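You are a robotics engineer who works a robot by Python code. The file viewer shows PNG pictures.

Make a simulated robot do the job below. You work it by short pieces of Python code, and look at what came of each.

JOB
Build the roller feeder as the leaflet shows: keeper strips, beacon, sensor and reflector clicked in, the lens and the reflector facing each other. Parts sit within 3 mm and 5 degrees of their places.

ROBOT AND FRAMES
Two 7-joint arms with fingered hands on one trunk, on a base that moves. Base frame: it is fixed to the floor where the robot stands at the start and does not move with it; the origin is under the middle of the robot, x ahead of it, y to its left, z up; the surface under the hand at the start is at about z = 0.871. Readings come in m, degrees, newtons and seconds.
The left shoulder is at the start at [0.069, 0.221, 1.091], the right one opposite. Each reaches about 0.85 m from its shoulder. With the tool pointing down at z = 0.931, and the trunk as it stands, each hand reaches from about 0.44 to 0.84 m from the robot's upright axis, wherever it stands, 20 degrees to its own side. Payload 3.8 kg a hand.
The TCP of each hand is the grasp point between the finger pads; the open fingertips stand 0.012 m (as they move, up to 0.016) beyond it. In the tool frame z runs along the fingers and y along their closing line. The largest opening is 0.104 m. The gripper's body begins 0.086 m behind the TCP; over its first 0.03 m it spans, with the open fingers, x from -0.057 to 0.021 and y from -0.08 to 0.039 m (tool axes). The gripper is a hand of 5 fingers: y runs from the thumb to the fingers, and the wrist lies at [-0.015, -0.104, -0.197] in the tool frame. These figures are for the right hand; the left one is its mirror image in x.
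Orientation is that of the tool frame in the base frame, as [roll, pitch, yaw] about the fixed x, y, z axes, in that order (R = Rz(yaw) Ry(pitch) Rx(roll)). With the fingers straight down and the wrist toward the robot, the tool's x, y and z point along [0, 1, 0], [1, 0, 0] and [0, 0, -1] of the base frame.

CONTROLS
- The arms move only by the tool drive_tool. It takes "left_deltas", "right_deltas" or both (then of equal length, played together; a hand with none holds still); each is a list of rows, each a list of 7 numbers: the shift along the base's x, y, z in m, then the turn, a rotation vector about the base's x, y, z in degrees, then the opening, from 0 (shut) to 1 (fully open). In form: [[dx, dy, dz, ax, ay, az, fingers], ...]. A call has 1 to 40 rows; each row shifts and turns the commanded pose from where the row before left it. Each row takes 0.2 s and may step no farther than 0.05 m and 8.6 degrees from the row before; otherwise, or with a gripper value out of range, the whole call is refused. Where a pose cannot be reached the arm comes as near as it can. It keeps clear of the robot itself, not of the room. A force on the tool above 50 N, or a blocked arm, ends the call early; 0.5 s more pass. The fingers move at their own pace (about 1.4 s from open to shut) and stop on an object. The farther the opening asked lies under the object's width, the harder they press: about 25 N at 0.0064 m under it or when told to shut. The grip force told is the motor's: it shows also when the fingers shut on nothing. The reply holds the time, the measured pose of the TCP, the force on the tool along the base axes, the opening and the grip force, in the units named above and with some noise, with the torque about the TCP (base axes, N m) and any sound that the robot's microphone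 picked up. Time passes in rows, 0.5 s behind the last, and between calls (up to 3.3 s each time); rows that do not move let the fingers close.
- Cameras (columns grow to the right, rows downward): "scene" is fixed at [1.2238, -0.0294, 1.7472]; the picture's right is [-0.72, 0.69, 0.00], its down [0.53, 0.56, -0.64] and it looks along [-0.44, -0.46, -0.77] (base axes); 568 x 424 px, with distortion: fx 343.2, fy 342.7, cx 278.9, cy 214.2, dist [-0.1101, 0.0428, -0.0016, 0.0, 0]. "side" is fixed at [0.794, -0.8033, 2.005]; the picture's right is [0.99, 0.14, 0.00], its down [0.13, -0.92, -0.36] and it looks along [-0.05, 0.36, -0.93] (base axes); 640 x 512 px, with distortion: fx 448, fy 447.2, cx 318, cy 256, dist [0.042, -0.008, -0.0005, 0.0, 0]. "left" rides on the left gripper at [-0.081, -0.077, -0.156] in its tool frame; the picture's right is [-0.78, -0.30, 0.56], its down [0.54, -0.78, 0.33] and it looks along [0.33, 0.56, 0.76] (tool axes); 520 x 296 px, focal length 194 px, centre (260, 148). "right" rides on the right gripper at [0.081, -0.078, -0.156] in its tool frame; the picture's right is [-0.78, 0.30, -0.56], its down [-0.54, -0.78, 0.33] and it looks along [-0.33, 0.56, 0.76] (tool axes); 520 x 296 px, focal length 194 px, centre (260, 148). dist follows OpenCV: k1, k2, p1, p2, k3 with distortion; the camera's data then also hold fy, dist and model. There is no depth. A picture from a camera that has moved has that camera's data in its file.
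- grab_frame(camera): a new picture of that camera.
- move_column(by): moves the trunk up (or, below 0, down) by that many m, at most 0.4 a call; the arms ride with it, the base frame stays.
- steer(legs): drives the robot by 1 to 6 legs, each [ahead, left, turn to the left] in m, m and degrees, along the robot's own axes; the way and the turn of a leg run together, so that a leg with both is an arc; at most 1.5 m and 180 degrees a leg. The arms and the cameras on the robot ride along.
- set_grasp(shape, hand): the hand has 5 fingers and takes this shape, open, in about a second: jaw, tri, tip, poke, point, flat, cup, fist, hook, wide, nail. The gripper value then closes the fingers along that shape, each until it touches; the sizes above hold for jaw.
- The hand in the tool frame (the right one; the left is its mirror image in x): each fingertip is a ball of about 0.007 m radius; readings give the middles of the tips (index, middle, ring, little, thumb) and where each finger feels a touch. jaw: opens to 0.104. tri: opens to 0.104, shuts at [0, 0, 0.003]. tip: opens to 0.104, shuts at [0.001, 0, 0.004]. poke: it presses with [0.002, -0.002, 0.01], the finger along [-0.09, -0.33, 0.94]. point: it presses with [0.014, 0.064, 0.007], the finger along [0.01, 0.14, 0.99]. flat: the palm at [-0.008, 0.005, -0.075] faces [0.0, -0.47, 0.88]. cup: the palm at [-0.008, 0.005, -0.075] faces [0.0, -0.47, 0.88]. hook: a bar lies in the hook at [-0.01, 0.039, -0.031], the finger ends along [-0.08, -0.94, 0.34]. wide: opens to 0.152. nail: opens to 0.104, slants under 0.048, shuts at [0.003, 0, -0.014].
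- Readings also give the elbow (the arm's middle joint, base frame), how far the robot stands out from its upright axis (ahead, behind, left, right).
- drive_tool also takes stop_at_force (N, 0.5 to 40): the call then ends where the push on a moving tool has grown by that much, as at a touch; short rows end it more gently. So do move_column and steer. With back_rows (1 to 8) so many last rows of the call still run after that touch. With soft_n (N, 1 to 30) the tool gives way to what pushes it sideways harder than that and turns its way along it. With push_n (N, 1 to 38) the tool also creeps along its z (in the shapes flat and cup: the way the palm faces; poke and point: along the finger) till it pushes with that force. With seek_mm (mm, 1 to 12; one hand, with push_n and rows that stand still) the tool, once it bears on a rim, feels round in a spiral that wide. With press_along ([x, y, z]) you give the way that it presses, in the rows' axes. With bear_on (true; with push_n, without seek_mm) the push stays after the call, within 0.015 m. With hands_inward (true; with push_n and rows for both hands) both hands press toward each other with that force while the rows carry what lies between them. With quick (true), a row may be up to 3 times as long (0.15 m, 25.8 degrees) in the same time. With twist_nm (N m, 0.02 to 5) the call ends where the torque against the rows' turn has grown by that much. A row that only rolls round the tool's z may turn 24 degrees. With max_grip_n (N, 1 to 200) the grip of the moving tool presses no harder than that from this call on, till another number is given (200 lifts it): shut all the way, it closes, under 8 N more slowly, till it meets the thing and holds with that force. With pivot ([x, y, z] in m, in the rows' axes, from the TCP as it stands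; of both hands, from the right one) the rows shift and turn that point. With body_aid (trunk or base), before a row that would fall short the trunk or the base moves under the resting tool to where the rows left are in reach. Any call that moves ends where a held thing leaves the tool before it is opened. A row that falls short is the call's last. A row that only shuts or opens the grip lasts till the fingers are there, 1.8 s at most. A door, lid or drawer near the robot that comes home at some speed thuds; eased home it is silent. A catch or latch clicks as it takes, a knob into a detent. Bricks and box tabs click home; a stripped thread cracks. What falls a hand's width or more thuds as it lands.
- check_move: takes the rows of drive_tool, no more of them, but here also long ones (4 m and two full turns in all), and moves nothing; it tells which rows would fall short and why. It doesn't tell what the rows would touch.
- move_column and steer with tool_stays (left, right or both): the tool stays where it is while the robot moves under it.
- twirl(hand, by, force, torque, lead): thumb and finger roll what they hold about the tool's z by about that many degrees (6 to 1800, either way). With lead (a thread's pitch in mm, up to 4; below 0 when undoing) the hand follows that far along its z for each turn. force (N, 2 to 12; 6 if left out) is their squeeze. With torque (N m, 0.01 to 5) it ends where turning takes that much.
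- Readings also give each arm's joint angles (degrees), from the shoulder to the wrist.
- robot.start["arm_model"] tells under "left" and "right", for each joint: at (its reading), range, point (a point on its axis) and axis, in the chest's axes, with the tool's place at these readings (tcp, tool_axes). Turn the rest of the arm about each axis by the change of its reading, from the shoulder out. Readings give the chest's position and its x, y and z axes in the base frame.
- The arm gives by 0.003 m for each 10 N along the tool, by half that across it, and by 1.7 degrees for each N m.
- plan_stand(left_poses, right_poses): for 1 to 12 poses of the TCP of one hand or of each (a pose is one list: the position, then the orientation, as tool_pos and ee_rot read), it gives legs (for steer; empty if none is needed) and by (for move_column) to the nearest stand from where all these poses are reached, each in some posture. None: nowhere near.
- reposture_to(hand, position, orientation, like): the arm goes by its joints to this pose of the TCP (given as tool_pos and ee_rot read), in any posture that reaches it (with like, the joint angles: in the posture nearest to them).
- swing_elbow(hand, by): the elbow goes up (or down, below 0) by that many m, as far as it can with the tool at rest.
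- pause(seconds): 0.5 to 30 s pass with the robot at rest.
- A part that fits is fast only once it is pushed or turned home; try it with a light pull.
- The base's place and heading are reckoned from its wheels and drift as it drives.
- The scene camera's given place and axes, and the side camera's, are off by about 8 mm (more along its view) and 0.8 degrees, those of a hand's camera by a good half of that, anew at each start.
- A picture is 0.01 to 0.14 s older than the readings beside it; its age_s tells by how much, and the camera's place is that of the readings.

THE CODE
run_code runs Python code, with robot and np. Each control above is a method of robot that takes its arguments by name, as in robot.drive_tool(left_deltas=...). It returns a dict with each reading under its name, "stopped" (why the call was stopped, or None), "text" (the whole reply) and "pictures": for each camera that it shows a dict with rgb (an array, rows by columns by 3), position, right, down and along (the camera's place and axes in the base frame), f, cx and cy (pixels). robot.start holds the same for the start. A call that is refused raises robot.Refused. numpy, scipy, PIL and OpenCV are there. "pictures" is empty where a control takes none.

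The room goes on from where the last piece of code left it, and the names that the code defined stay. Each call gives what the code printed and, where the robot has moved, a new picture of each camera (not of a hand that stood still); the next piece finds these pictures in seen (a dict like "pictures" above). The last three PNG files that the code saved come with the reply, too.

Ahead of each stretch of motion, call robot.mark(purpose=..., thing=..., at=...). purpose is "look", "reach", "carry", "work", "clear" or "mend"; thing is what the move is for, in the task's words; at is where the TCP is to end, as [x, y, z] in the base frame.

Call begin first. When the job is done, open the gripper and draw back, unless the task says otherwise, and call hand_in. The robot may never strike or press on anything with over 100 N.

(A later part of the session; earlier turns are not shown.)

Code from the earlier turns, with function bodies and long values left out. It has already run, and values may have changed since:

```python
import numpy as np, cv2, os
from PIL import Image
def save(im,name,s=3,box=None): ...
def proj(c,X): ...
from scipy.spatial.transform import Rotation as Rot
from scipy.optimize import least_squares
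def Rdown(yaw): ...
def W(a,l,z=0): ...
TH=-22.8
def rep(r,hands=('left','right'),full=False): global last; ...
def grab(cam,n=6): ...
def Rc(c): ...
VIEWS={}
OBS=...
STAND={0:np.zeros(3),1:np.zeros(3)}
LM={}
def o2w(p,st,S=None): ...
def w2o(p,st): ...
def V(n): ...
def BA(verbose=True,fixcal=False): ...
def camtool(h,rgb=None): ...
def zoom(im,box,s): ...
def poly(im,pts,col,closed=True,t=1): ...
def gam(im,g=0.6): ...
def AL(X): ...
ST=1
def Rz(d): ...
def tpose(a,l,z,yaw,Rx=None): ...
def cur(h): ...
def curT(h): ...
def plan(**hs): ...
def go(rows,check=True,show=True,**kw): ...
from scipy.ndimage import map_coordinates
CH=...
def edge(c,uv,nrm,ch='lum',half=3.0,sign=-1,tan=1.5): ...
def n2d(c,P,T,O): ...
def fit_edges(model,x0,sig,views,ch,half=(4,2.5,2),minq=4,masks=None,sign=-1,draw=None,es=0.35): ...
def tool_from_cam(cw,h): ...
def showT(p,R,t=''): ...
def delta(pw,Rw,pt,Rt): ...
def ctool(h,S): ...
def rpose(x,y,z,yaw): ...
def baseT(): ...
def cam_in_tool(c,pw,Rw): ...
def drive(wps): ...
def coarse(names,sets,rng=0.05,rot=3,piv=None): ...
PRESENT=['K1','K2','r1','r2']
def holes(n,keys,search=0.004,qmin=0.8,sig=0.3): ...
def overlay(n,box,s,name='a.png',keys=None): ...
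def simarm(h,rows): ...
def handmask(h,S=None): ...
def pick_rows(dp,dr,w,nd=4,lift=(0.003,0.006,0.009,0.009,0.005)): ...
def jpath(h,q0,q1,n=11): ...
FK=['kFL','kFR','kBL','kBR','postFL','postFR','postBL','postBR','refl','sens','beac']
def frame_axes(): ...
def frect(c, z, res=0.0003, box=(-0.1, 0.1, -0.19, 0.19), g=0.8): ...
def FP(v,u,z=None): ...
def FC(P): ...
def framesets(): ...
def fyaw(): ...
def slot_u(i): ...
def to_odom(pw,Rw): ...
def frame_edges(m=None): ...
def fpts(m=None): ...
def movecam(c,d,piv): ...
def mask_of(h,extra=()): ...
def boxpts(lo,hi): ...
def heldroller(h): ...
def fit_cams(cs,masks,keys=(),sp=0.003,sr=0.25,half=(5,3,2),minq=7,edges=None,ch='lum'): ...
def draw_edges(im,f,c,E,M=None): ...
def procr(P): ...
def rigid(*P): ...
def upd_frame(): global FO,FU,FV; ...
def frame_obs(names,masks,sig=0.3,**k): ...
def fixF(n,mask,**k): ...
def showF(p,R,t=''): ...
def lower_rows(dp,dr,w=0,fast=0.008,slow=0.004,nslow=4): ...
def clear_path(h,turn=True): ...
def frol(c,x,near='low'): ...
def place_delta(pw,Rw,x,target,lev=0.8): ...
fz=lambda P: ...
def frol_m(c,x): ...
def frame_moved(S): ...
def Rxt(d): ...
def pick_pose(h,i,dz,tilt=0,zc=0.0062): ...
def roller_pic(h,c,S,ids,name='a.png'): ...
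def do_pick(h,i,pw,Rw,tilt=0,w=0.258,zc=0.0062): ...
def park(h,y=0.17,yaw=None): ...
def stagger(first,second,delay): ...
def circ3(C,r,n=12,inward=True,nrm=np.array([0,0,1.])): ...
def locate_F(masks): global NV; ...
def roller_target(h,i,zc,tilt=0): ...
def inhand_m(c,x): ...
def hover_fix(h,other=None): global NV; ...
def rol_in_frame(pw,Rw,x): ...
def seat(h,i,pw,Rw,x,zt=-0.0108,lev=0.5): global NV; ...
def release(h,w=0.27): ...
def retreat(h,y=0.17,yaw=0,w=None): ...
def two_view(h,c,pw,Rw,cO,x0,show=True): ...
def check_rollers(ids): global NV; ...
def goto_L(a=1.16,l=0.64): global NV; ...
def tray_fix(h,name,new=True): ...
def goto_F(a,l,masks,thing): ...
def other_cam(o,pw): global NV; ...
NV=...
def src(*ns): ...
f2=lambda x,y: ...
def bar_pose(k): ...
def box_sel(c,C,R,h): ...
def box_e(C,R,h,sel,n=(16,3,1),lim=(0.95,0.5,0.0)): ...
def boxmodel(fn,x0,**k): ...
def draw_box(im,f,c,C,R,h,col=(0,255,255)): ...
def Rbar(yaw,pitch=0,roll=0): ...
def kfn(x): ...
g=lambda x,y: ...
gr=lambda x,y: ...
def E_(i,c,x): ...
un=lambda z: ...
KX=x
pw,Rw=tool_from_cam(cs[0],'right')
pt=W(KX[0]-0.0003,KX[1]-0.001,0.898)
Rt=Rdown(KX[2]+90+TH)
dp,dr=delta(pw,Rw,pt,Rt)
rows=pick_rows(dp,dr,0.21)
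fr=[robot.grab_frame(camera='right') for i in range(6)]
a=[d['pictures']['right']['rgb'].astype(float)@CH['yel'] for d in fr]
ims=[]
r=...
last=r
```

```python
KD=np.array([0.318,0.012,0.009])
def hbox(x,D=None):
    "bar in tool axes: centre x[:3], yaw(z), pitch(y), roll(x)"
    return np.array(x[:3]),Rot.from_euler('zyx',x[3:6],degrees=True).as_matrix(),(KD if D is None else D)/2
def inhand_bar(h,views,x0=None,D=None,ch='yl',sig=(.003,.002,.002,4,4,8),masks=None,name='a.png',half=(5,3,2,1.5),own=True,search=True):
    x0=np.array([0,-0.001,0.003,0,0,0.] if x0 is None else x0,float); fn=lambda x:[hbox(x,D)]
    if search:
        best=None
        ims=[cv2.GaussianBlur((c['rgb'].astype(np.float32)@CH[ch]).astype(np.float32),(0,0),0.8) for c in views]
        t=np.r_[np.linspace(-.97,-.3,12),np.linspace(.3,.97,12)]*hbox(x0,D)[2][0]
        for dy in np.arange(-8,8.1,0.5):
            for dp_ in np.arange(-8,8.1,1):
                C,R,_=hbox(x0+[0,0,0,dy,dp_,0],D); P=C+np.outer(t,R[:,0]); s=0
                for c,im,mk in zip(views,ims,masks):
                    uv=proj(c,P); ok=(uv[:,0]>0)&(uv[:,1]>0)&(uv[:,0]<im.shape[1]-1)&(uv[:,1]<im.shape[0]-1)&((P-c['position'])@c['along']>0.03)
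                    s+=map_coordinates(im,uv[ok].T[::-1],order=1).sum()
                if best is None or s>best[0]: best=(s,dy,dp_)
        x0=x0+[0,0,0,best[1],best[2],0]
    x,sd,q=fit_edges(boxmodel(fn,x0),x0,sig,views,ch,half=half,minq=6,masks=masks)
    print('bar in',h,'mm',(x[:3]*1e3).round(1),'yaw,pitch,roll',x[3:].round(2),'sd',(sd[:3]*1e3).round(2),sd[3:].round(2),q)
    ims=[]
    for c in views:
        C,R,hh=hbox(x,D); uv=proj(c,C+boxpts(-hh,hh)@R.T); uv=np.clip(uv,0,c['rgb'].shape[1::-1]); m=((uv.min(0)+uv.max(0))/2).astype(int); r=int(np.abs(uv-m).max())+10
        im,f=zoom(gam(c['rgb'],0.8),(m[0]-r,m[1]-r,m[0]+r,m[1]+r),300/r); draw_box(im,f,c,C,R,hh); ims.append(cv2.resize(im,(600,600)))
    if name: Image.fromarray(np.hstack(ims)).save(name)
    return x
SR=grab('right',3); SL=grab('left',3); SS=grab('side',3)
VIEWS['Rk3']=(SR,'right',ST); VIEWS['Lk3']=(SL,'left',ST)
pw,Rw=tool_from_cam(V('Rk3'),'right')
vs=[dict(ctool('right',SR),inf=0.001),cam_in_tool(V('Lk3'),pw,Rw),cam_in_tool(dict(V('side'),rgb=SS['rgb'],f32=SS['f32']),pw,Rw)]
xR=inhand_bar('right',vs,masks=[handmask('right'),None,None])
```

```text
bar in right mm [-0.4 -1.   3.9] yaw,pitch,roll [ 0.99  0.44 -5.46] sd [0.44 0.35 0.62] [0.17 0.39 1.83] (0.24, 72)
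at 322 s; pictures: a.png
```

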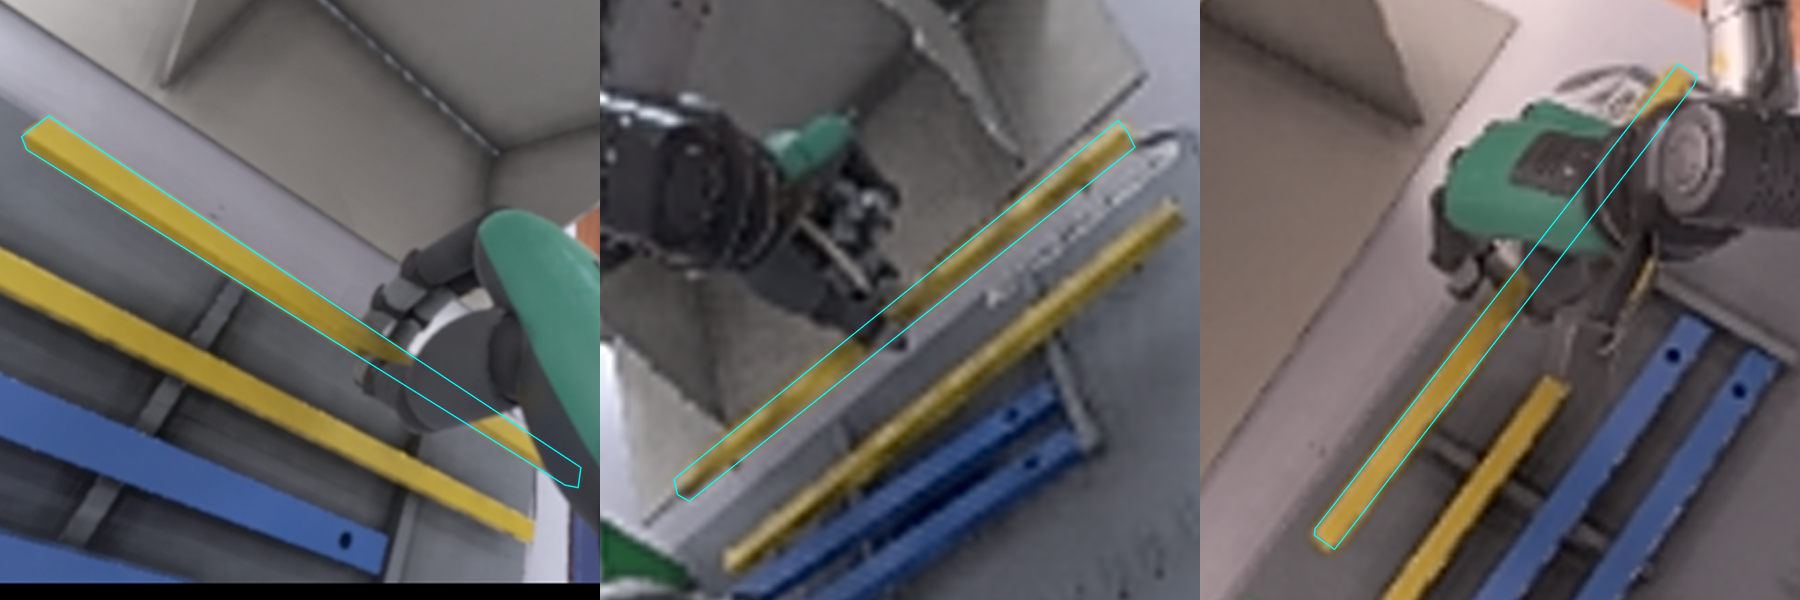

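```python
def bar_clear(h,rows,L=0.16):
    p,R=cur(h); ls=np.array([[0.508+(0.657-0.508)*s,-0.158+0.42*u,0.87+0.265*s] for s in np.linspace(0,1,20) for u in np.linspace(0,1,30)]); d=[]; P=[]
    for row in rows:
        p=p+row[:3]; R=Rot.from_rotvec(row[3:6],degrees=True).as_matrix()@R
        Q=AL(o2w(p+np.outer(np.linspace(-L,L,9),R[:,0])+0.02*R[:,2],ST)); d.append(np.linalg.norm(Q[:,None]-ls[None],axis=2).min()); P.append(Q)
    print(' bar-leaflet min',np.round(min(d),3)); return np.array(P)
PRESENT.remove('K1')
p0,_=cur('right'); p,R=rpose(0.45,-0.28,1.22,0)
k=dict(pts=[p0+[0,0,0.08],tpose(0.85,0.16,1.12,0)[0],p],R1=R,rspan=(0.2,1),rad=0.06)
rows=plan(right=k); simarm('right',rows['right']); _=bar_clear('right',rows['right'])
robot.mark(purpose='carry',thing='keeper strip',at=list(p))
r=go(rows)
if r is not None and r['stopped'] is None:
    robot.mark(purpose='reach',thing='keeper strip',at=list(w2o(W(0.832,0.08,0.898),ST)))
    drive([(0.92,0.638,-90)]); print(last['text'][-200:])
    NV+=1; ns=[f'R{NV}',f'L{NV}']
    for n,h in zip(ns,('right','left')): VIEWS[n]=(grab(h,4),h,ST)
    ims=[overlay(n,(0,0,520,296),2,None,keys=['K2L','K2R','r1a','r1b','r2a','r2b','screwBL','screwFL','pA','pB','pC','pD','sensTop','beacTop'])[0] for n in ns]
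    Image.fromarray(np.vstack(ims)).save('a.png')
```

```text
sim right elbow end [0.635 0.521 1.274] min z 1.209 leaflet dist elbow 0.162 forearm 0.147 q [125.  73. -88. 115.  87. -87.  43.]
 bar-leaflet min 0.043
21 rows: every row is in reach
t=326.7 stopped=None
 right: p=[0.897, -0.1148, 1.219] rot=[179.7, 0.0, -15.9] F=[-0.2, 0.3, -0.5] T=[-0.03, 0.02, -0.02] w=0.0057 g=19.8 q=[127.4, 72.6, -89.5, 115.4, 87.3, -87.0, 42.5] el=[0.782, 0.257, 1.2749]
 right_touch: [[0.0073, 0.0039, 0.0033], [-0.0104, 0.0034, 0.0036], None, None, [-0.0012, -0.0079, 0.0025]]
 right joints allow a turn about the tool's z of: [120.0, -120.0]
  table right [  0.854    0.1987   1.219  -89.2095]
legs [[0.013, -0.209, -0.49]] clear 0.07
t=328.9 stopped=None
 right_touch: [[0.0079, 0.0037, 0.0042], [-0.01, 0.0048, 0.0048], None, None, [-0.0013, -0.0078, 0.0025]]
base [  0.9105   0.6367 -89.8095]
769, 0.2885, -106.5]
stands out: [0.515, 0.367, 0.532, 0.555]
chest position: [1.0822, 0.2993, 1.2136]
chest axes: [[-0.2872, -0.9546, -0.0789], [0.9577, -0.2879, -0.0023], [-0.0205, -0.0762, 0.9969]]
at 332 s; pictures: scene, right, left, side, a.png
```

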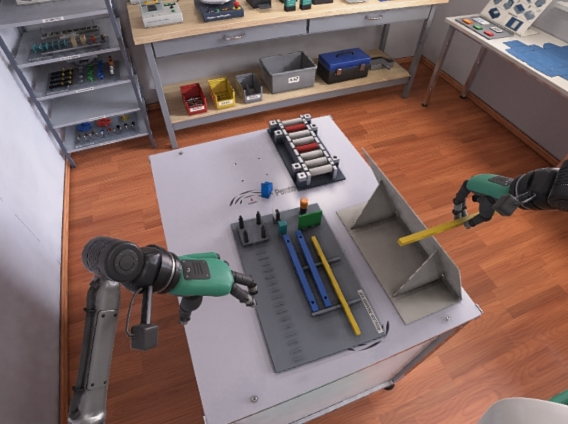

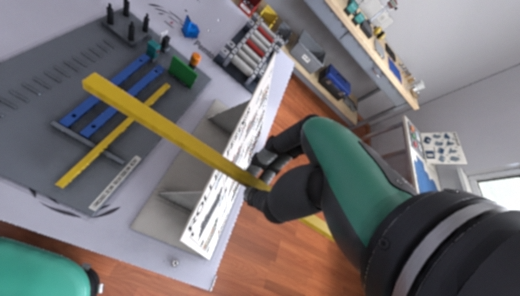

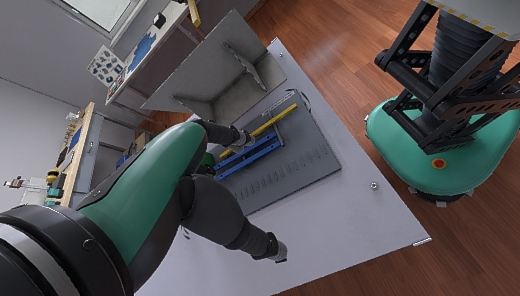

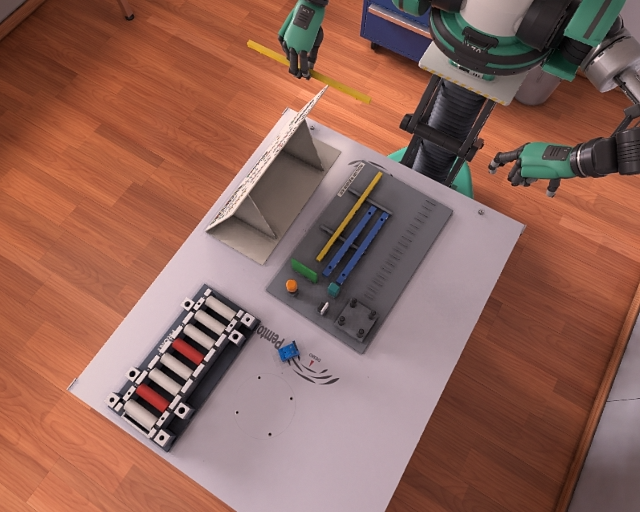

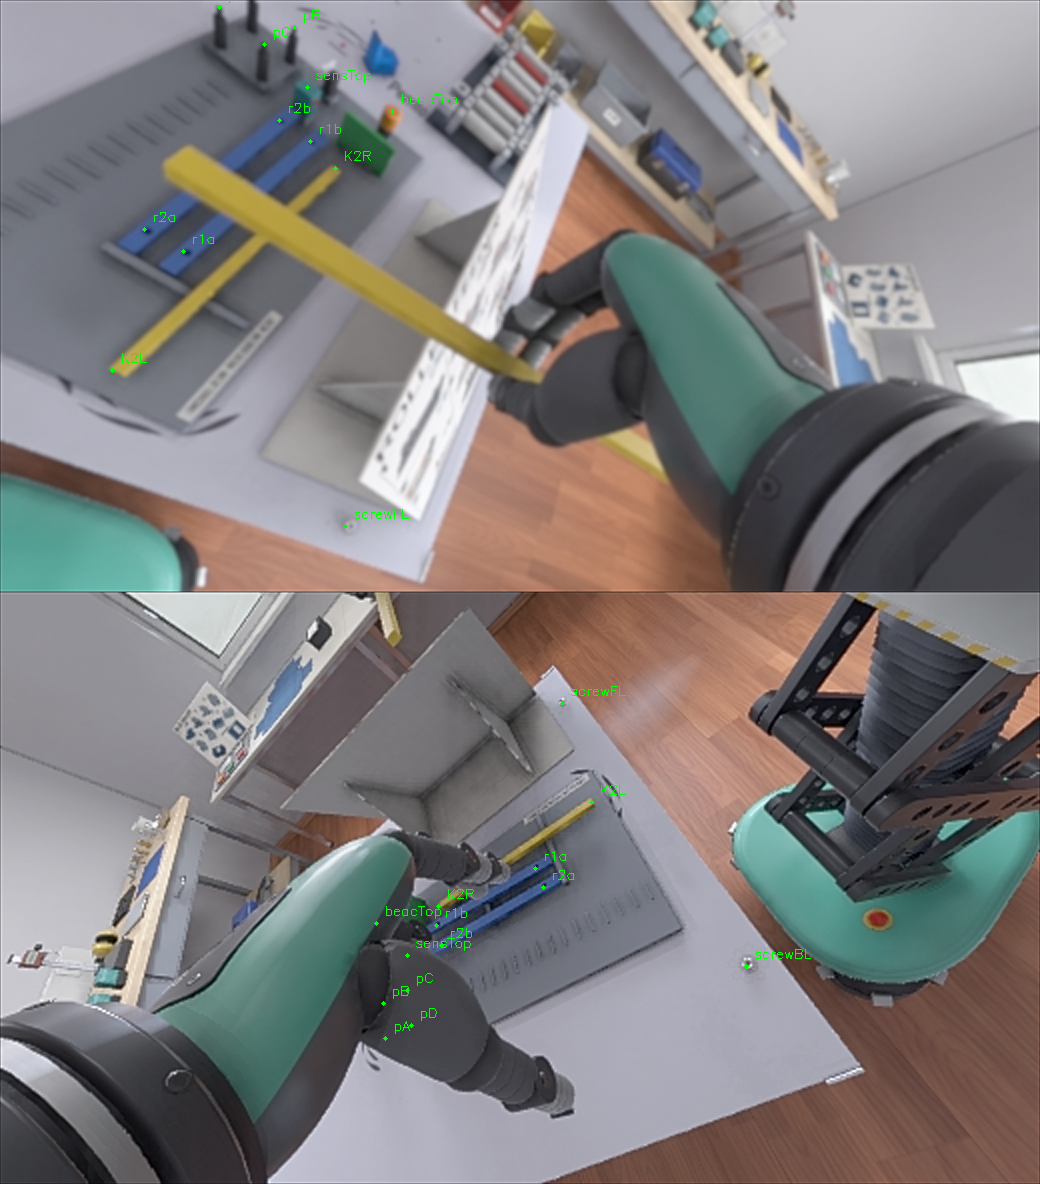

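```python
for n in ns: holes(n,['r1a','r1b','r2a','r2b'],search=0.007)
BA(False); upd_frame(); print(baseT())
SR=grab('right',3); SS=grab('side',3); SC=grab('scene',3)
VIEWS['Rk4']=(SR,'right',ST); pw,Rw=tool_from_cam(V(ns[0]),'right')
vs=[dict(ctool('right',SR),inf=0.001),cam_in_tool(dict(V('scene'),rgb=SC['rgb'],f32=SC['f32']),pw,Rw),cam_in_tool(dict(V('side'),rgb=SS['rgb'],f32=SS['f32']),pw,Rw)]
xR=inhand_bar('right',vs,masks=[handmask('right'),None,None],sig=(.003,.002,.002,4,4,20))
Image.fromarray(np.hstack([zoom(gam(V(n)['rgb'],0.9),(60,50,160,150),6)[0] for n in('Rk1','Rk3','Rk4')])).save('b.png')
```

```text
R58 holes [('r1a', [1.3, 0.5]), ('r1b', [0.7, -0.1]), ('r2a', [1.6, 0.5]), ('r2b', [0.7, 0.2])]
L58 holes [('r1a', [0.3, -1.3]), ('r1b', [0.5, -0.9]), ('r2a', [0.1, -1.3]), ('r2b', [0.6, -1.1])]
[  0.916    0.6359 -90.0928]
bar in right mm [-0.7 -1.2  4.5] yaw,pitch,roll [ 0.41  1.09 -5.58] sd [0.18 0.14 0.22] [0.08 0.11 2.12] (0.28, 62)
at 336 s; pictures: a.png, b.png
```

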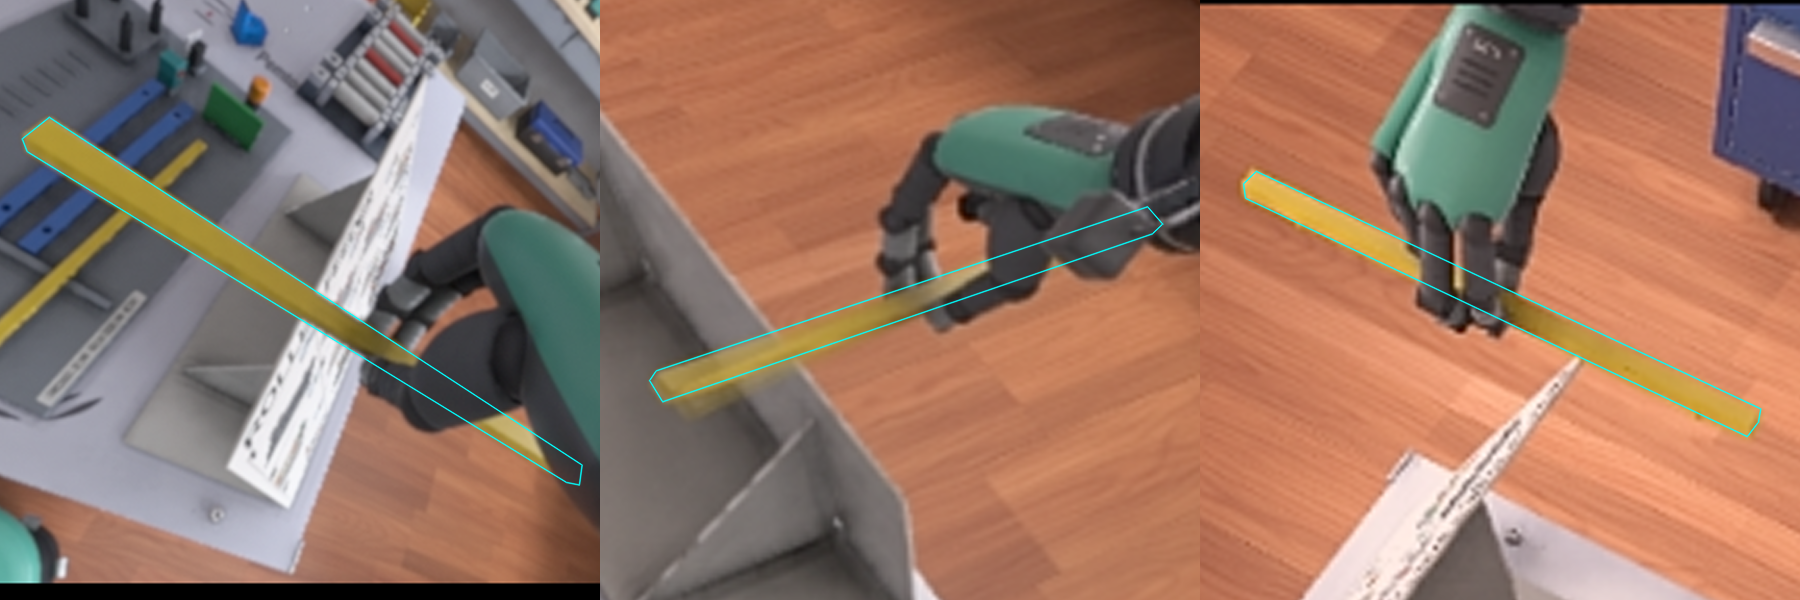

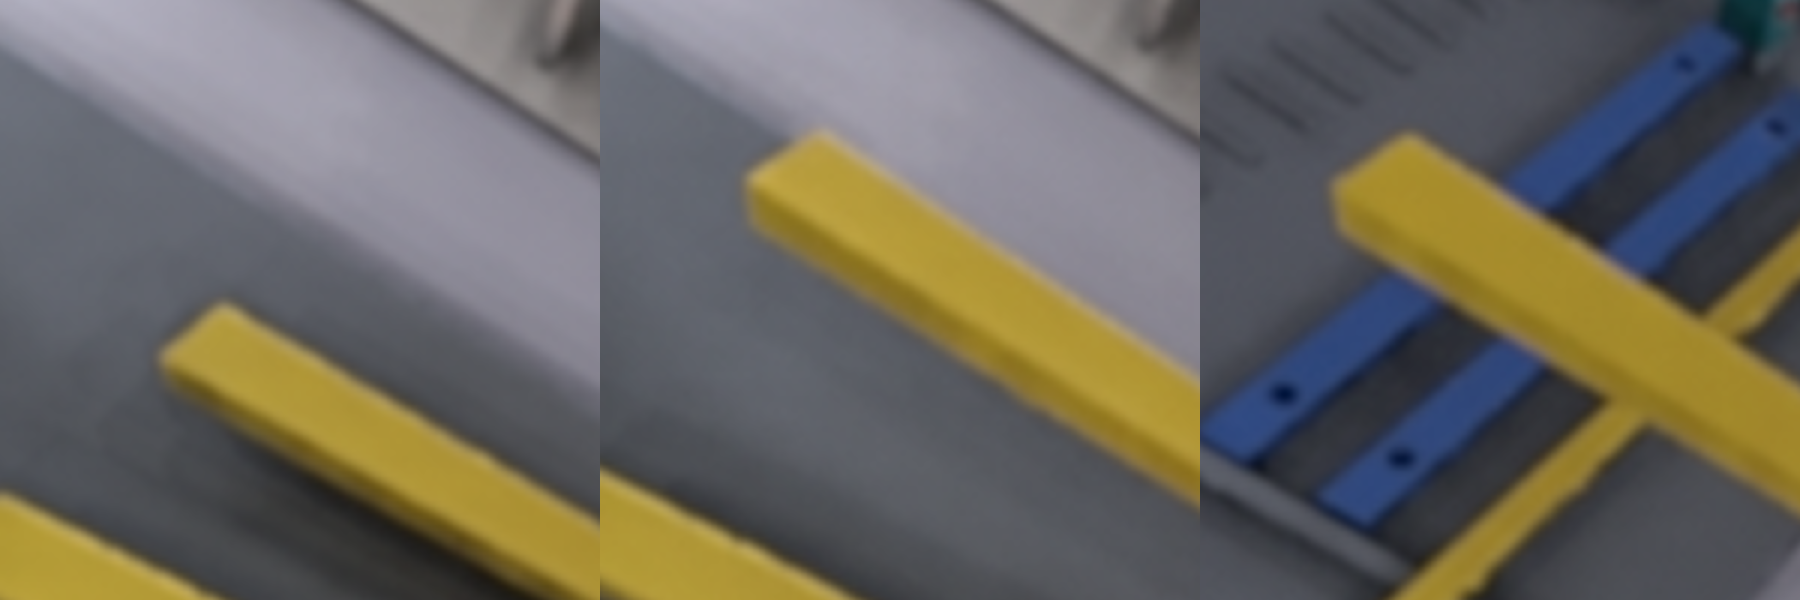

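```python
def endtrack(h,n=20,ch='yel'):
    out=[]
    for i in range(n):
        d=robot.grab_frame(camera=h); m=d['pictures'][h]['rgb'].astype(float)@CH[ch]
        if h=='left': m=m[:,::-1]
        col=m[60:190,170]; w=np.clip(col-50,0,None); col2=m[50:150,125]; w2=np.clip(col2-50,0,None)
        out.append((round(float((w*np.arange(60,190)).sum()/w.sum()),2),round(float((w2*np.arange(50,150)).sum()/w2.sum()),2)))
    print(d['text'][:80]); print(out)
endtrack('right',30)
```

```text
taken
[(138.47, 115.36), (133.82, 110.92), (126.72, 101.82), (127.2, 102.3), (127.2, 102.53), (126.76, 101.75), (126.86, 101.77), (128.7, 104.17), (127.91, 103.43), (127.85, 103.18), (127.9, 103.23), (127.9, 103.09), (127.34, 102.54), (127.02, 101.95), (127.67, 102.93), (124.85, 99.51), (123.32, 97.89), (123.28, 97.39), (124.65, 99.29), (124.99, 99.88), (124.95, 99.88), (124.95, 99.7), (124.92, 99.85), (124.94, 99.7), (128.16, 103.67), (128.15, 103.88), (128.14, 103.88), (128.16, 103.57), (128.15, 103.58), (128.12, 103.62)]
at 348 s; pictures: none, as the robot has not moved
```

```python
p,R=tpose(KX[3]-0.001,KX[4]+0.001,0.932,KX[5]+90)
pm,_=tpose(KX[3]+0.03,KX[4]+0.01,1.0,0)
k=dict(pts=[pm,p],R1=R,w=0.20,rspan=(0,0.8),wspan=(0,0.7),rad=0.08)
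rows=plan(left=k); simarm('left',rows['left']); rows['right']=np.zeros_like(rows['left'])
robot.mark(purpose='reach',thing='keeper strip',at=list(p))
r=go(rows,max_grip_n=10)
endtrack('right',24)
VIEWS['Lk5']=(grab('left',5),'left',ST)
im,f=overlay('Lk5',(120,0,520,296),3,'a.png',keys=['K2L','K2R','r1a','r1b','r2a','r2b']); print(last['left_fingertips'])
```

```text
sim left elbow end [1.134 0.323 1.136] min z 1.136 leaflet dist elbow 0.481 forearm 0.277 q [ 78.   5. -73.  49.  98. -68. -56.]
13 rows: every row is in reach
t=351.9 stopped=None
 left: p=[0.8354, -0.2171, 0.9321] rot=[-179.9, 0.0, -109.0] F=[0.9, 0.1, 0.3] T=[0.01, 0.0, 0.02] w=0.0193 g=0.2 q=[77.5, 5.2, -72.2, 50.1, 96.5, -68.4, -55.8] el=[1.1936, -0.0729, 1.1326]
 right: p=[0.6834, -0.0617, 1.2189] rot=[179.8, 0.1, -16.5] F=[0.1, -0.7, -0.2] T=[-0.03, 0.0, -0.04] w=0.0083 g=10.4 q=[127.2, 72.5, -89.7, 115.2, 87.2, -87.1, 42.6] el=[0.5668, 0.3108, 1.2788]
 right_touch: [[0.0079, 0.0038, 0.0028], [-0.0091, 0.0035, 0.0043], None, None, [0.0006, -0.0083, 0.0025]]
 left joints allow a turn about the tool's z of: [10.0, -150.0]
 right joints allow a turn about the tool's z of: [120.0, -120.0]
  table left [  0.8272   0.0827   0.9321 177.4072]
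  table right [  0.6375   0.1888   1.2189 -90.0924]
taken
[(133.47, 109.7), (133.41, 109.46), (133.41, 109.41), (133.44, 109.47), (133.47, 109.6), (133.44, 109.21), (133.48, 109.56), (133.4, 109.45), (133.4, 109.23), (133.44, 109.71), (133.44, 109.5), (133.5, 109.58), (133.47, 109.85), (133.5, 109.62), (133.45, 109.75), (133.4, 109.38), (133.43, 109.34), (133.46, 109.59), (133.42, 109.62), (133.51, 109.76), (133.44, 109.55), (133.47, 109.69), (133.47, 109.69), (133.45, 109.47)]
[[-0.0087, 0.0175, 0.0037], [0.0085, 0.0177, 0.004], [0.0251, -0.0074, -0.0551], [0.0373, -0.0087, -0.0628], [-0.0008, -0.0175, 0.0035]]
at 352 s; pictures: scene, left, side, a.png
```

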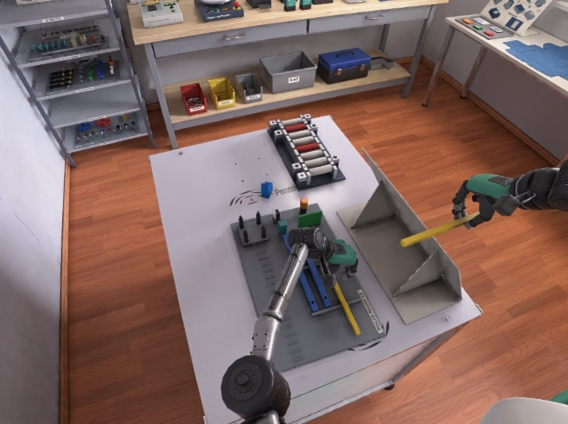

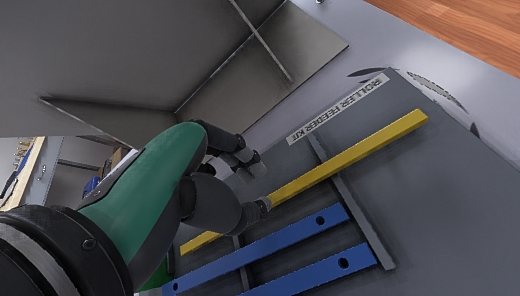

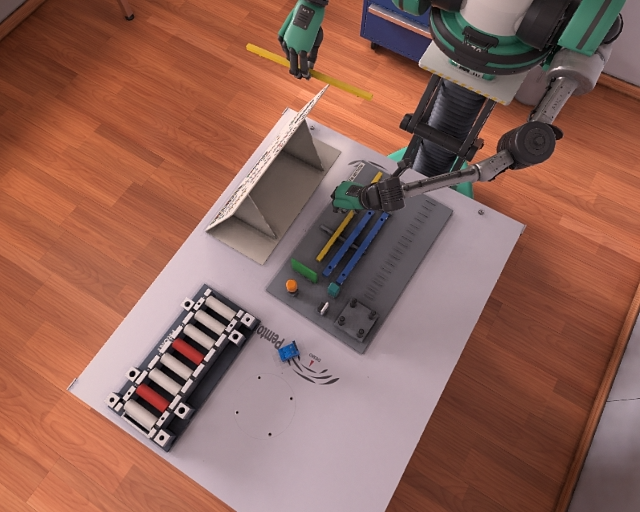

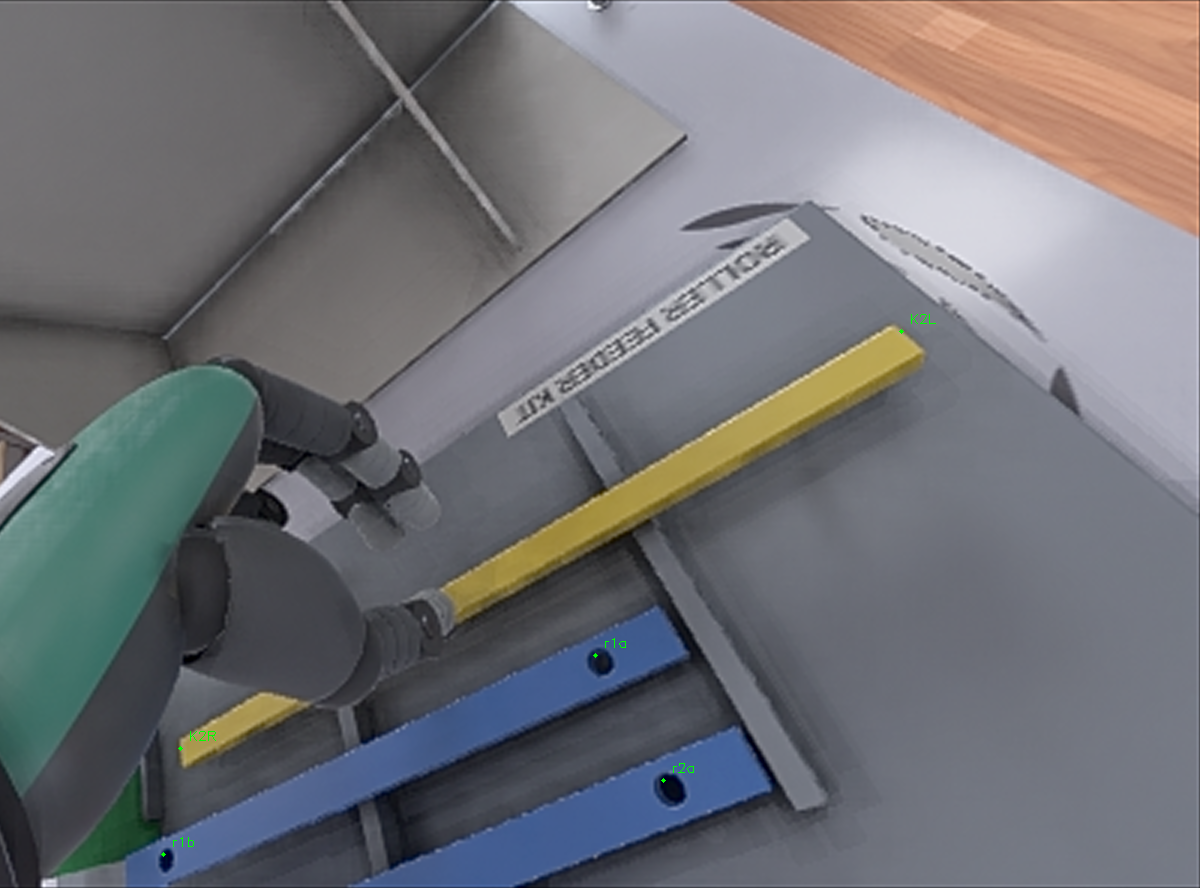

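```python
def tray_fix2(h,name,boxes,ch='yl'):
    c=V(name); mk=handmask(h)
    holes(name,[k+e for k in PRESENT if k[0]=='r' for e in 'ab'],search=0.005)
    ob=[o for o in OBS if o[0]==name]
    sg=np.r_[[.002]*3,[np.radians(.2)]*3]; z=np.zeros(6); sels=[box_sel(c,*b) for b in boxes]; inf=0.0003 if h=='right' else 0
    E=[box_e(C,R,hh+inf,s,n=(24,3,1)) for (C,R,hh),s in zip(boxes,sels)]; E=tuple(np.vstack([e[j] for e in E]) for j in range(3))
    for hf in(0,3,2,1.5):
        cc=movecam(c,z*sg,c['position']); uv,nr=n2d(cc,*E); off,q=edge(cc,uv,nr,ch,max(hf,1),-1); ok=(q>6)&mk(uv)&(hf>0); e=uv+nr*off[:,None]
        def res(z):
            cc=movecam(c,z*sg,c['position'])
            return np.concatenate([(((proj(cc,E[0])-e)*nr).sum(1)/0.5)[ok]]+[(proj(cc,LM[o[1]])[0]-o[2])/0.4 for o in ob]+[z])
        s=least_squares(res,z,loss='cauchy',f_scale=2); z=s.x
    cc=movecam(c,z*sg,c['position']); print('n',ok.sum(),'med',np.median(np.abs(s.fun)).round(2),'shift',(AL(z[:3]*sg[:3])*1e3).round(1),np.degrees(z[3:]*sg[3:]).round(2))
    pw,Rw=tool_from_cam(cc,h); showT(pw,Rw,'vis'); print('   read',curT(h)); return cc,pw,Rw
cc,pw,Rw=tray_fix2('left','Lk5',kfn(KX)[1:])
im,f=zoom(gam(cc['rgb'],0.8),(150,80,450,296),3); draw_box(im,f,cc,*kfn(KX)[1]); Image.fromarray(im).save('a.png')
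pt=W(KX[3]-0.0005,KX[4]+0.0005,0.8982); Rt=Rdown(KX[5]+90+TH)
dp,dr=delta(pw,Rw,pt,Rt); print(dp,dr)
```

```text
Lk5 holes [('r1a', [1.5, 2.2]), ('r2a', [2.0, 2.7])]
n 34 med 0.36 shift [-2.6 -0.8 -0.8] [0.09 0.04 0.15]
vis a,l,z [0.8253 0.0827 0.9302] yaw 177.4 lean a,l [ 0.1  -0.03]
   read [  0.8272   0.0827   0.9321 177.4072]
[ 0.005 -0.004 -0.032] [ 0.0541  0.0871 -0.074 ]
at 352 s; pictures: a.png
```

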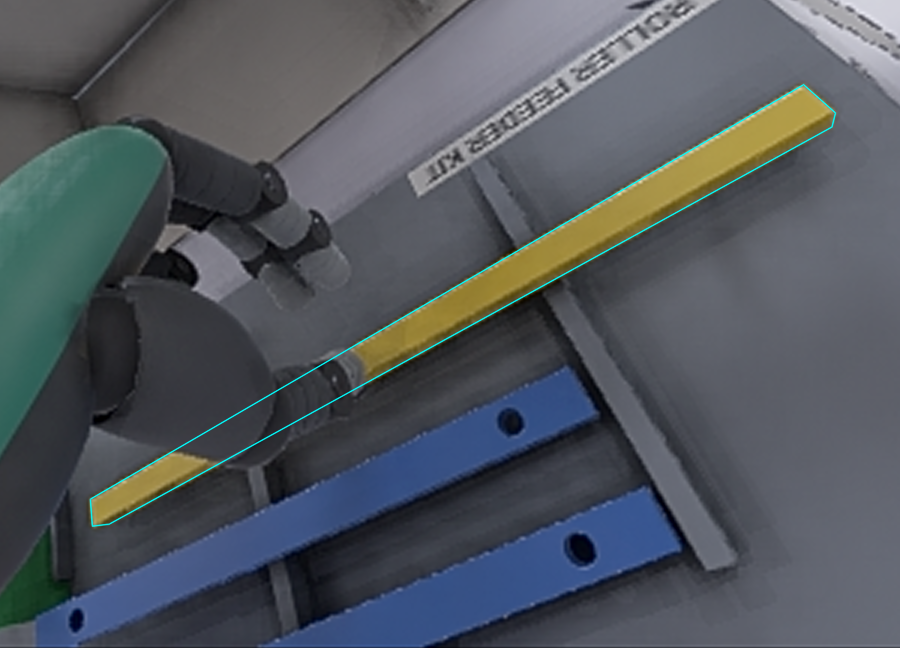

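```python
dp[2]-=0.0006
rows=pick_rows(dp,dr,0.20)
robot.mark(purpose='reach',thing='keeper strip',at=list(cur('left')[0]+dp))
r=go({'left':rows},check=False,max_grip_n=10)
print(last['left_fingertips'])
endtrack('left',8)
SL=grab('left',3); SS=grab('side',3); SC=grab('scene',3); VIEWS['Lk6']=(SL,'left',ST)
PRESENT.remove('K2'); pw,Rw=tool_from_cam(V('Lk6'),'left')
vs=[ctool('left',SL),cam_in_tool(dict(V('scene'),rgb=SC['rgb'],f32=SC['f32']),pw,Rw),cam_in_tool(dict(V('side'),rgb=SS['rgb'],f32=SS['f32']),pw,Rw)]
xL=inhand_bar('left',vs,masks=[handmask('left'),None,None],sig=(.003,.002,.002,4,4,10))
```

```text
t=355.2 stopped=None
 left: p=[0.8418, -0.2215, 0.9307] rot=[-179.9, -0.1, -108.9] F=[-0.2, 0.3, -0.5] T=[-0.01, 0.0, 0.02] w=0.0075 g=10.0 q=[77.0, 5.7, -70.9, 50.2, 95.6, -69.1, -56.3] el=[1.1992, -0.0707, 1.1318]
 left_touch: [[-0.0094, 0.0064, 0.0046], [0.0093, 0.0061, 0.0039], None, None, [-0.001, -0.0063, 0.0035]]
 right_touch: [[0.0077, 0.0044, 0.004], [-0.0083, 0.0034, 0.0042], None, None, [-0.0004, -0.0084, 0.0033]]
 left joints allow a turn about the tool's z of: [10.0, -150.0]
  table left [  0.8345   0.0802   0.9307 177.5074]
[[-0.0098, 0.0099, 0.0039], [0.008, 0.0105, 0.0036], [0.0251, -0.005, -0.0648], [0.0375, -0.0075, -0.0701], [0.0005, -0.0119, 0.0028]]
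taken
[(134.71, 108.52), (134.68, 108.4), (134.64, 108.62), (134.6, 108.43), (134.69, 108.55), (134.63, 108.52), (134.69, 108.5), (134.69, 108.55)]
bar in left mm [-0.8  3.7 11.5] yaw,pitch,roll [ 2.53 -1.12 10.67] sd [0.39 0.27 0.6 ] [0.21 0.34 5.22] (0.39, 77)
at 355 s; pictures: scene, left, side, a.png
```

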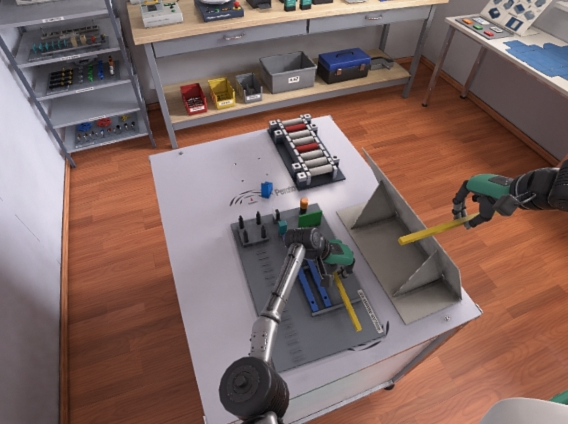

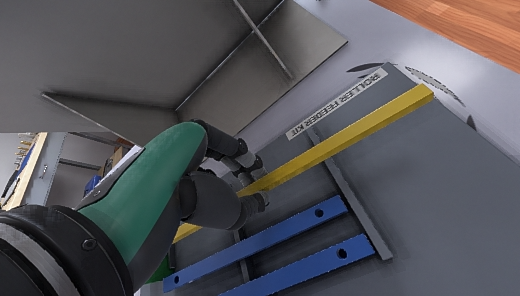

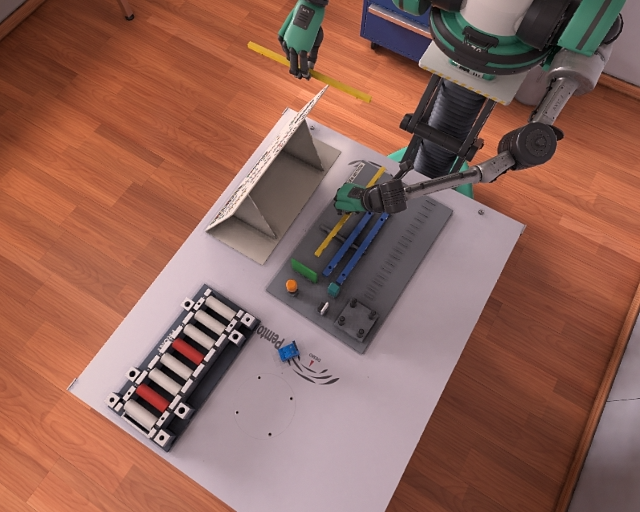

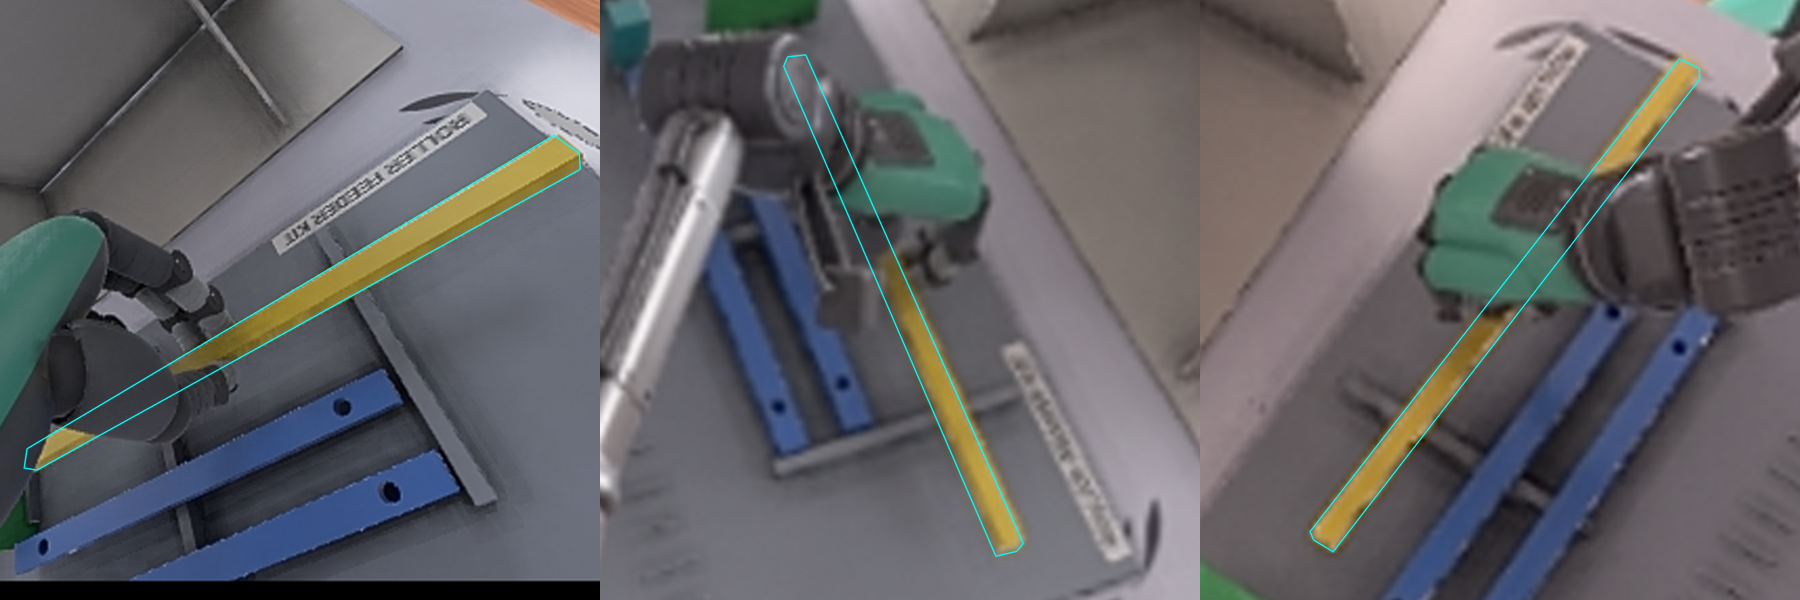

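```python
p0,_=cur('left'); p,R=rpose(0.46,0.23,1.22,-90)
k=dict(pts=[p0+[0,0,0.10],p],R1=R,rspan=(0.2,1),rad=0.07)
rows=plan(left=k); simarm('left',rows['left']); _=bar_clear('left',rows['left'])
robot.mark(purpose='carry',thing='keeper strip',at=list(p))
r=go(rows)
def barmask(h,x,D=None,pad=0.006):
    C,R,hh=hbox(x,D); return mask_of(h,[proj(camtool(h),C+boxpts(-hh-pad,hh+pad)@R.T)])
xL0=np.array([0,-0.001,0.0035,1,0,0.]); xR0=np.array([0,-0.002,0.0035,0,0,0.])
if r is not None and r['stopped'] is None:
    robot.mark(purpose='carry',thing='keeper strip',at=list(w2o(FP(0.05,0,0.95),ST)))
    drive([(0.2,0.65,-36),(0.135,-0.47,-2)])
    NV+=1; ns=[f'L{NV}',f'R{NV}']
    for n,h in zip(ns,('left','right')): VIEWS[n]=(grab(h,5),h,ST)
    coarse(ns,framesets(),rng=0.05,rot=4.5)
    ims=[overlay(n,(0,0,520,296),2,None,keys=FK)[0] for n in ns]
    Image.fromarray(np.vstack(ims)).save('a.png'); print(baseT())
```

```text
sim left elbow end [1.351 0.407 1.224] min z 1.137 leaflet dist elbow 0.484 forearm 0.281 q [  93.   52.  -52.   83.  117. -104.  -47.]
 bar-leaflet min 0.227
14 rows: every row is in reach
t=358.5 stopped=None
 left: p=[1.1663, -0.2161, 1.2207] rot=[-179.8, 0.3, -106.8] F=[-0.5, -0.5, -0.7] T=[-0.01, -0.03, -0.01] w=0.0075 g=10.3 q=[95.5, 52.6, -54.9, 82.4, 118.2, -103.7, -47.2] el=[1.4327, -0.0501, 1.2288]
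 left_touch: [[-0.0088, 0.0056, 0.0035], [0.0084, 0.0057, 0.0039], None, None, [0.0003, -0.0059, 0.0024]]
 right_touch: [[0.0082, 0.0044, 0.0026], [-0.0084, 0.0042, 0.0047], None, None, [-0.0006, -0.0078, 0.0028]]
 left joints allow a turn about the tool's z of: [40.0, -210.0]
  table left [  1.1443   0.1771   1.2207 179.6062]
legs [[-0.35, -0.656, 54.093], [0.308, -1.096, 34.0]] clear 0.053
t=369.2 stopped=None
 left_touch: [[-0.0089, 0.0058, 0.0042], [0.0082, 0.0054, 0.0036], None, None, [-0.0004, -0.0061, 0.0033]]
 right_touch: [[0.008, 0.0051, 0.0028], [-0.0091, 0.0039, 0.0041], None, None, [0.0011, -0.0067, 0.0028]]
 cut short: leg 1
base [ 0.1217 -0.4839 -1.3928]
coarse shift [-0.0115 -0.018   0.35  ]
[ 0.1253 -0.4594 -1.7428]
at 369 s; pictures: scene, right, left, side, a.png
```

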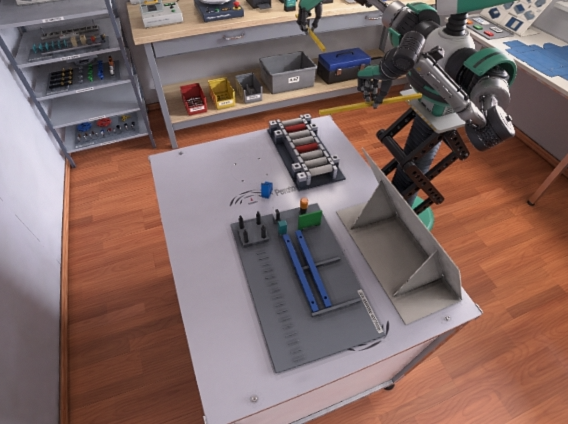

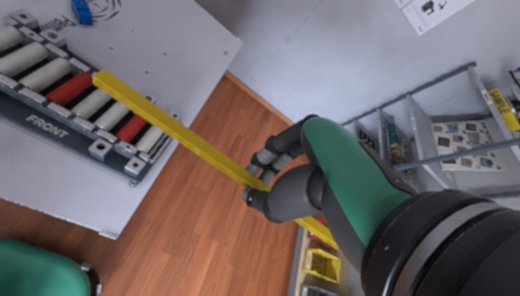

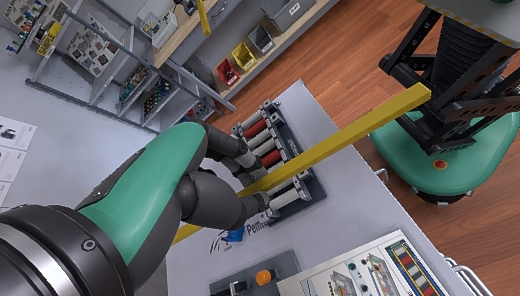

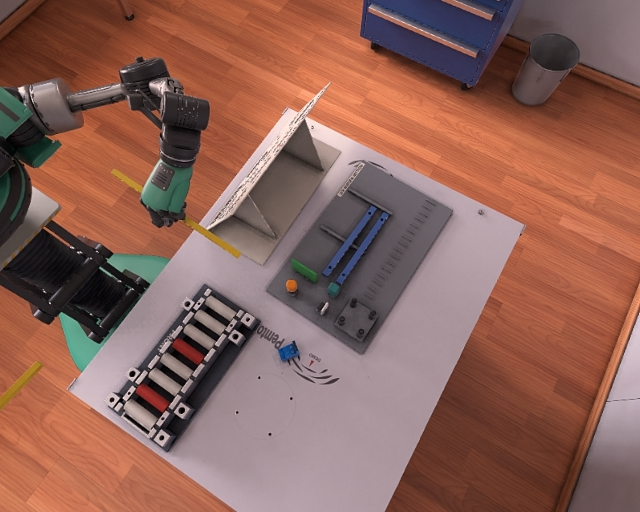

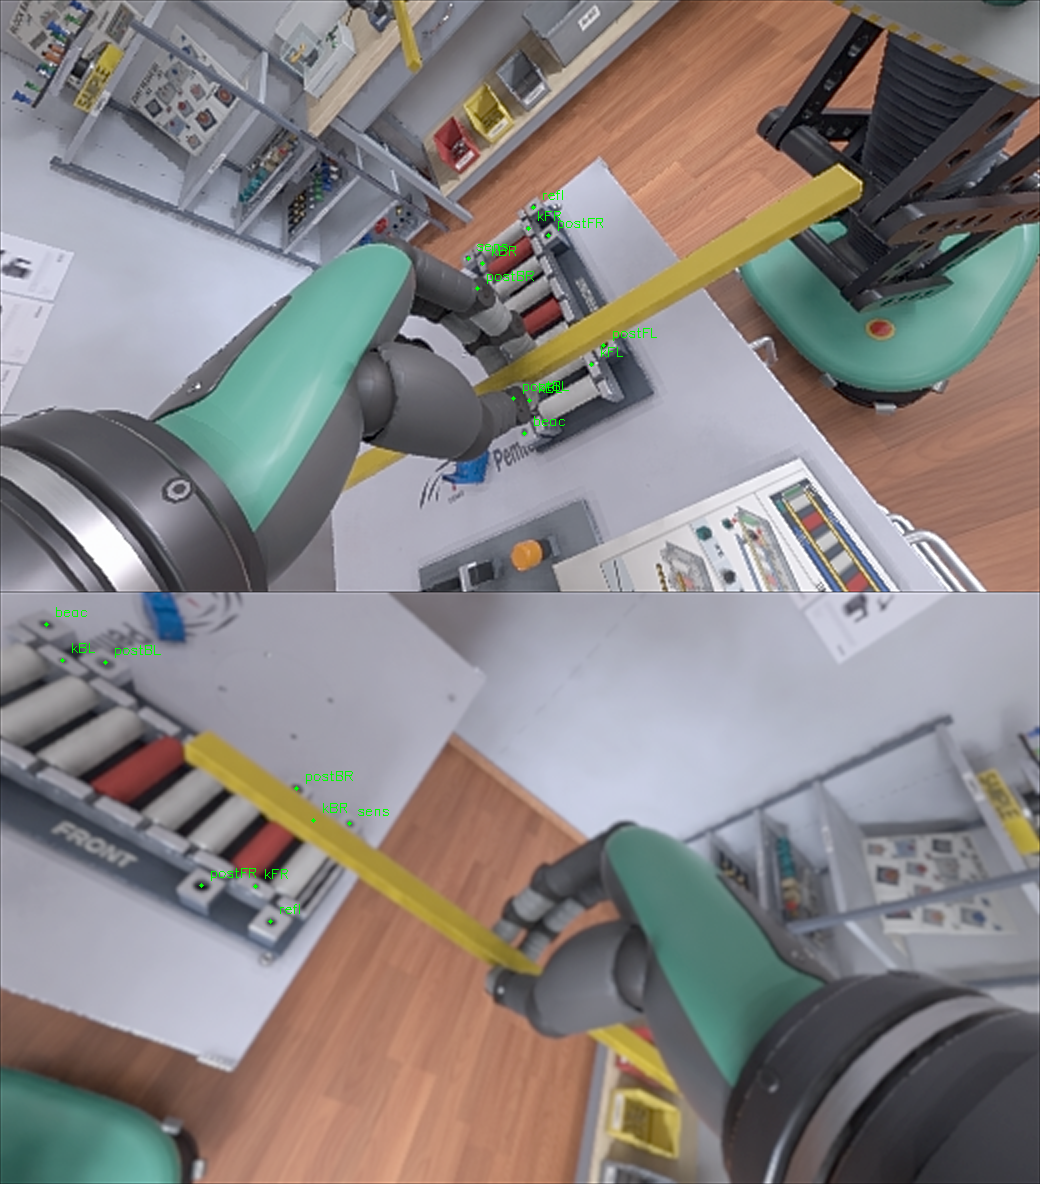

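```python
mk=[barmask('left',xL0),barmask('right',xR0)]
cs=frame_obs(ns,mk); BA(False); upd_frame(); print(baseT())
def simcam(h,p,R):
    pw=o2w(p,ST); Rw=Rz(np.degrees(STAND[ST][2]))@R; c=dict(camtool(h)); c['position']=pw+Rw@c['position']; c['right'],c['down'],c['along']=(Rw@Rc(camtool(h))).T; return c
ims=[]
for (x,y,z,yaw) in((0.46,0.28,1.22,0),(0.56,0.28,1.22,0),(0.5,0.26,1.22,-30),(0.5,0.26,1.22,-55)):
    c=simcam('left',*rpose(x,y,z,yaw)); im=V(ns[0])['rgb'].copy()//2
    for v in(-0.05,0.05): poly(im,proj(c,[FP(v,-0.16),FP(v,0.16)]),(0,255,0),False)
    Q=FP(0.05,0,0.95)
    for d in([0,0.081,0.156],[-0.104,-0.015,0.197]): poly(im,proj(c,[Q,Q+W(*d)-W(0,0,0)]),(255,0,0),False,3)
    ims.append(im); print(AL(c['position']).round(3))
Image.fromarray(np.vstack([np.hstack(ims[:2]),np.hstack(ims[2:])])).save('a.png')
```

```text
edge fit n [133, 200] med 0.23 inl 0.96 shift mm [[1.5, 0.8, -1.3], [0.4, -0.1, -0.4]] rot [[0.14, -0.1, -0.16], [0.09, 0.04, -0.06]] sd [1.4  1.03 1.97]
[ 0.1264 -0.4579 -1.8386]
[ 0.515 -0.279  1.379]
[ 0.615 -0.282  1.379]
[ 0.522 -0.249  1.379]
[ 0.518 -0.198  1.379]
at 369 s; pictures: a.png
```

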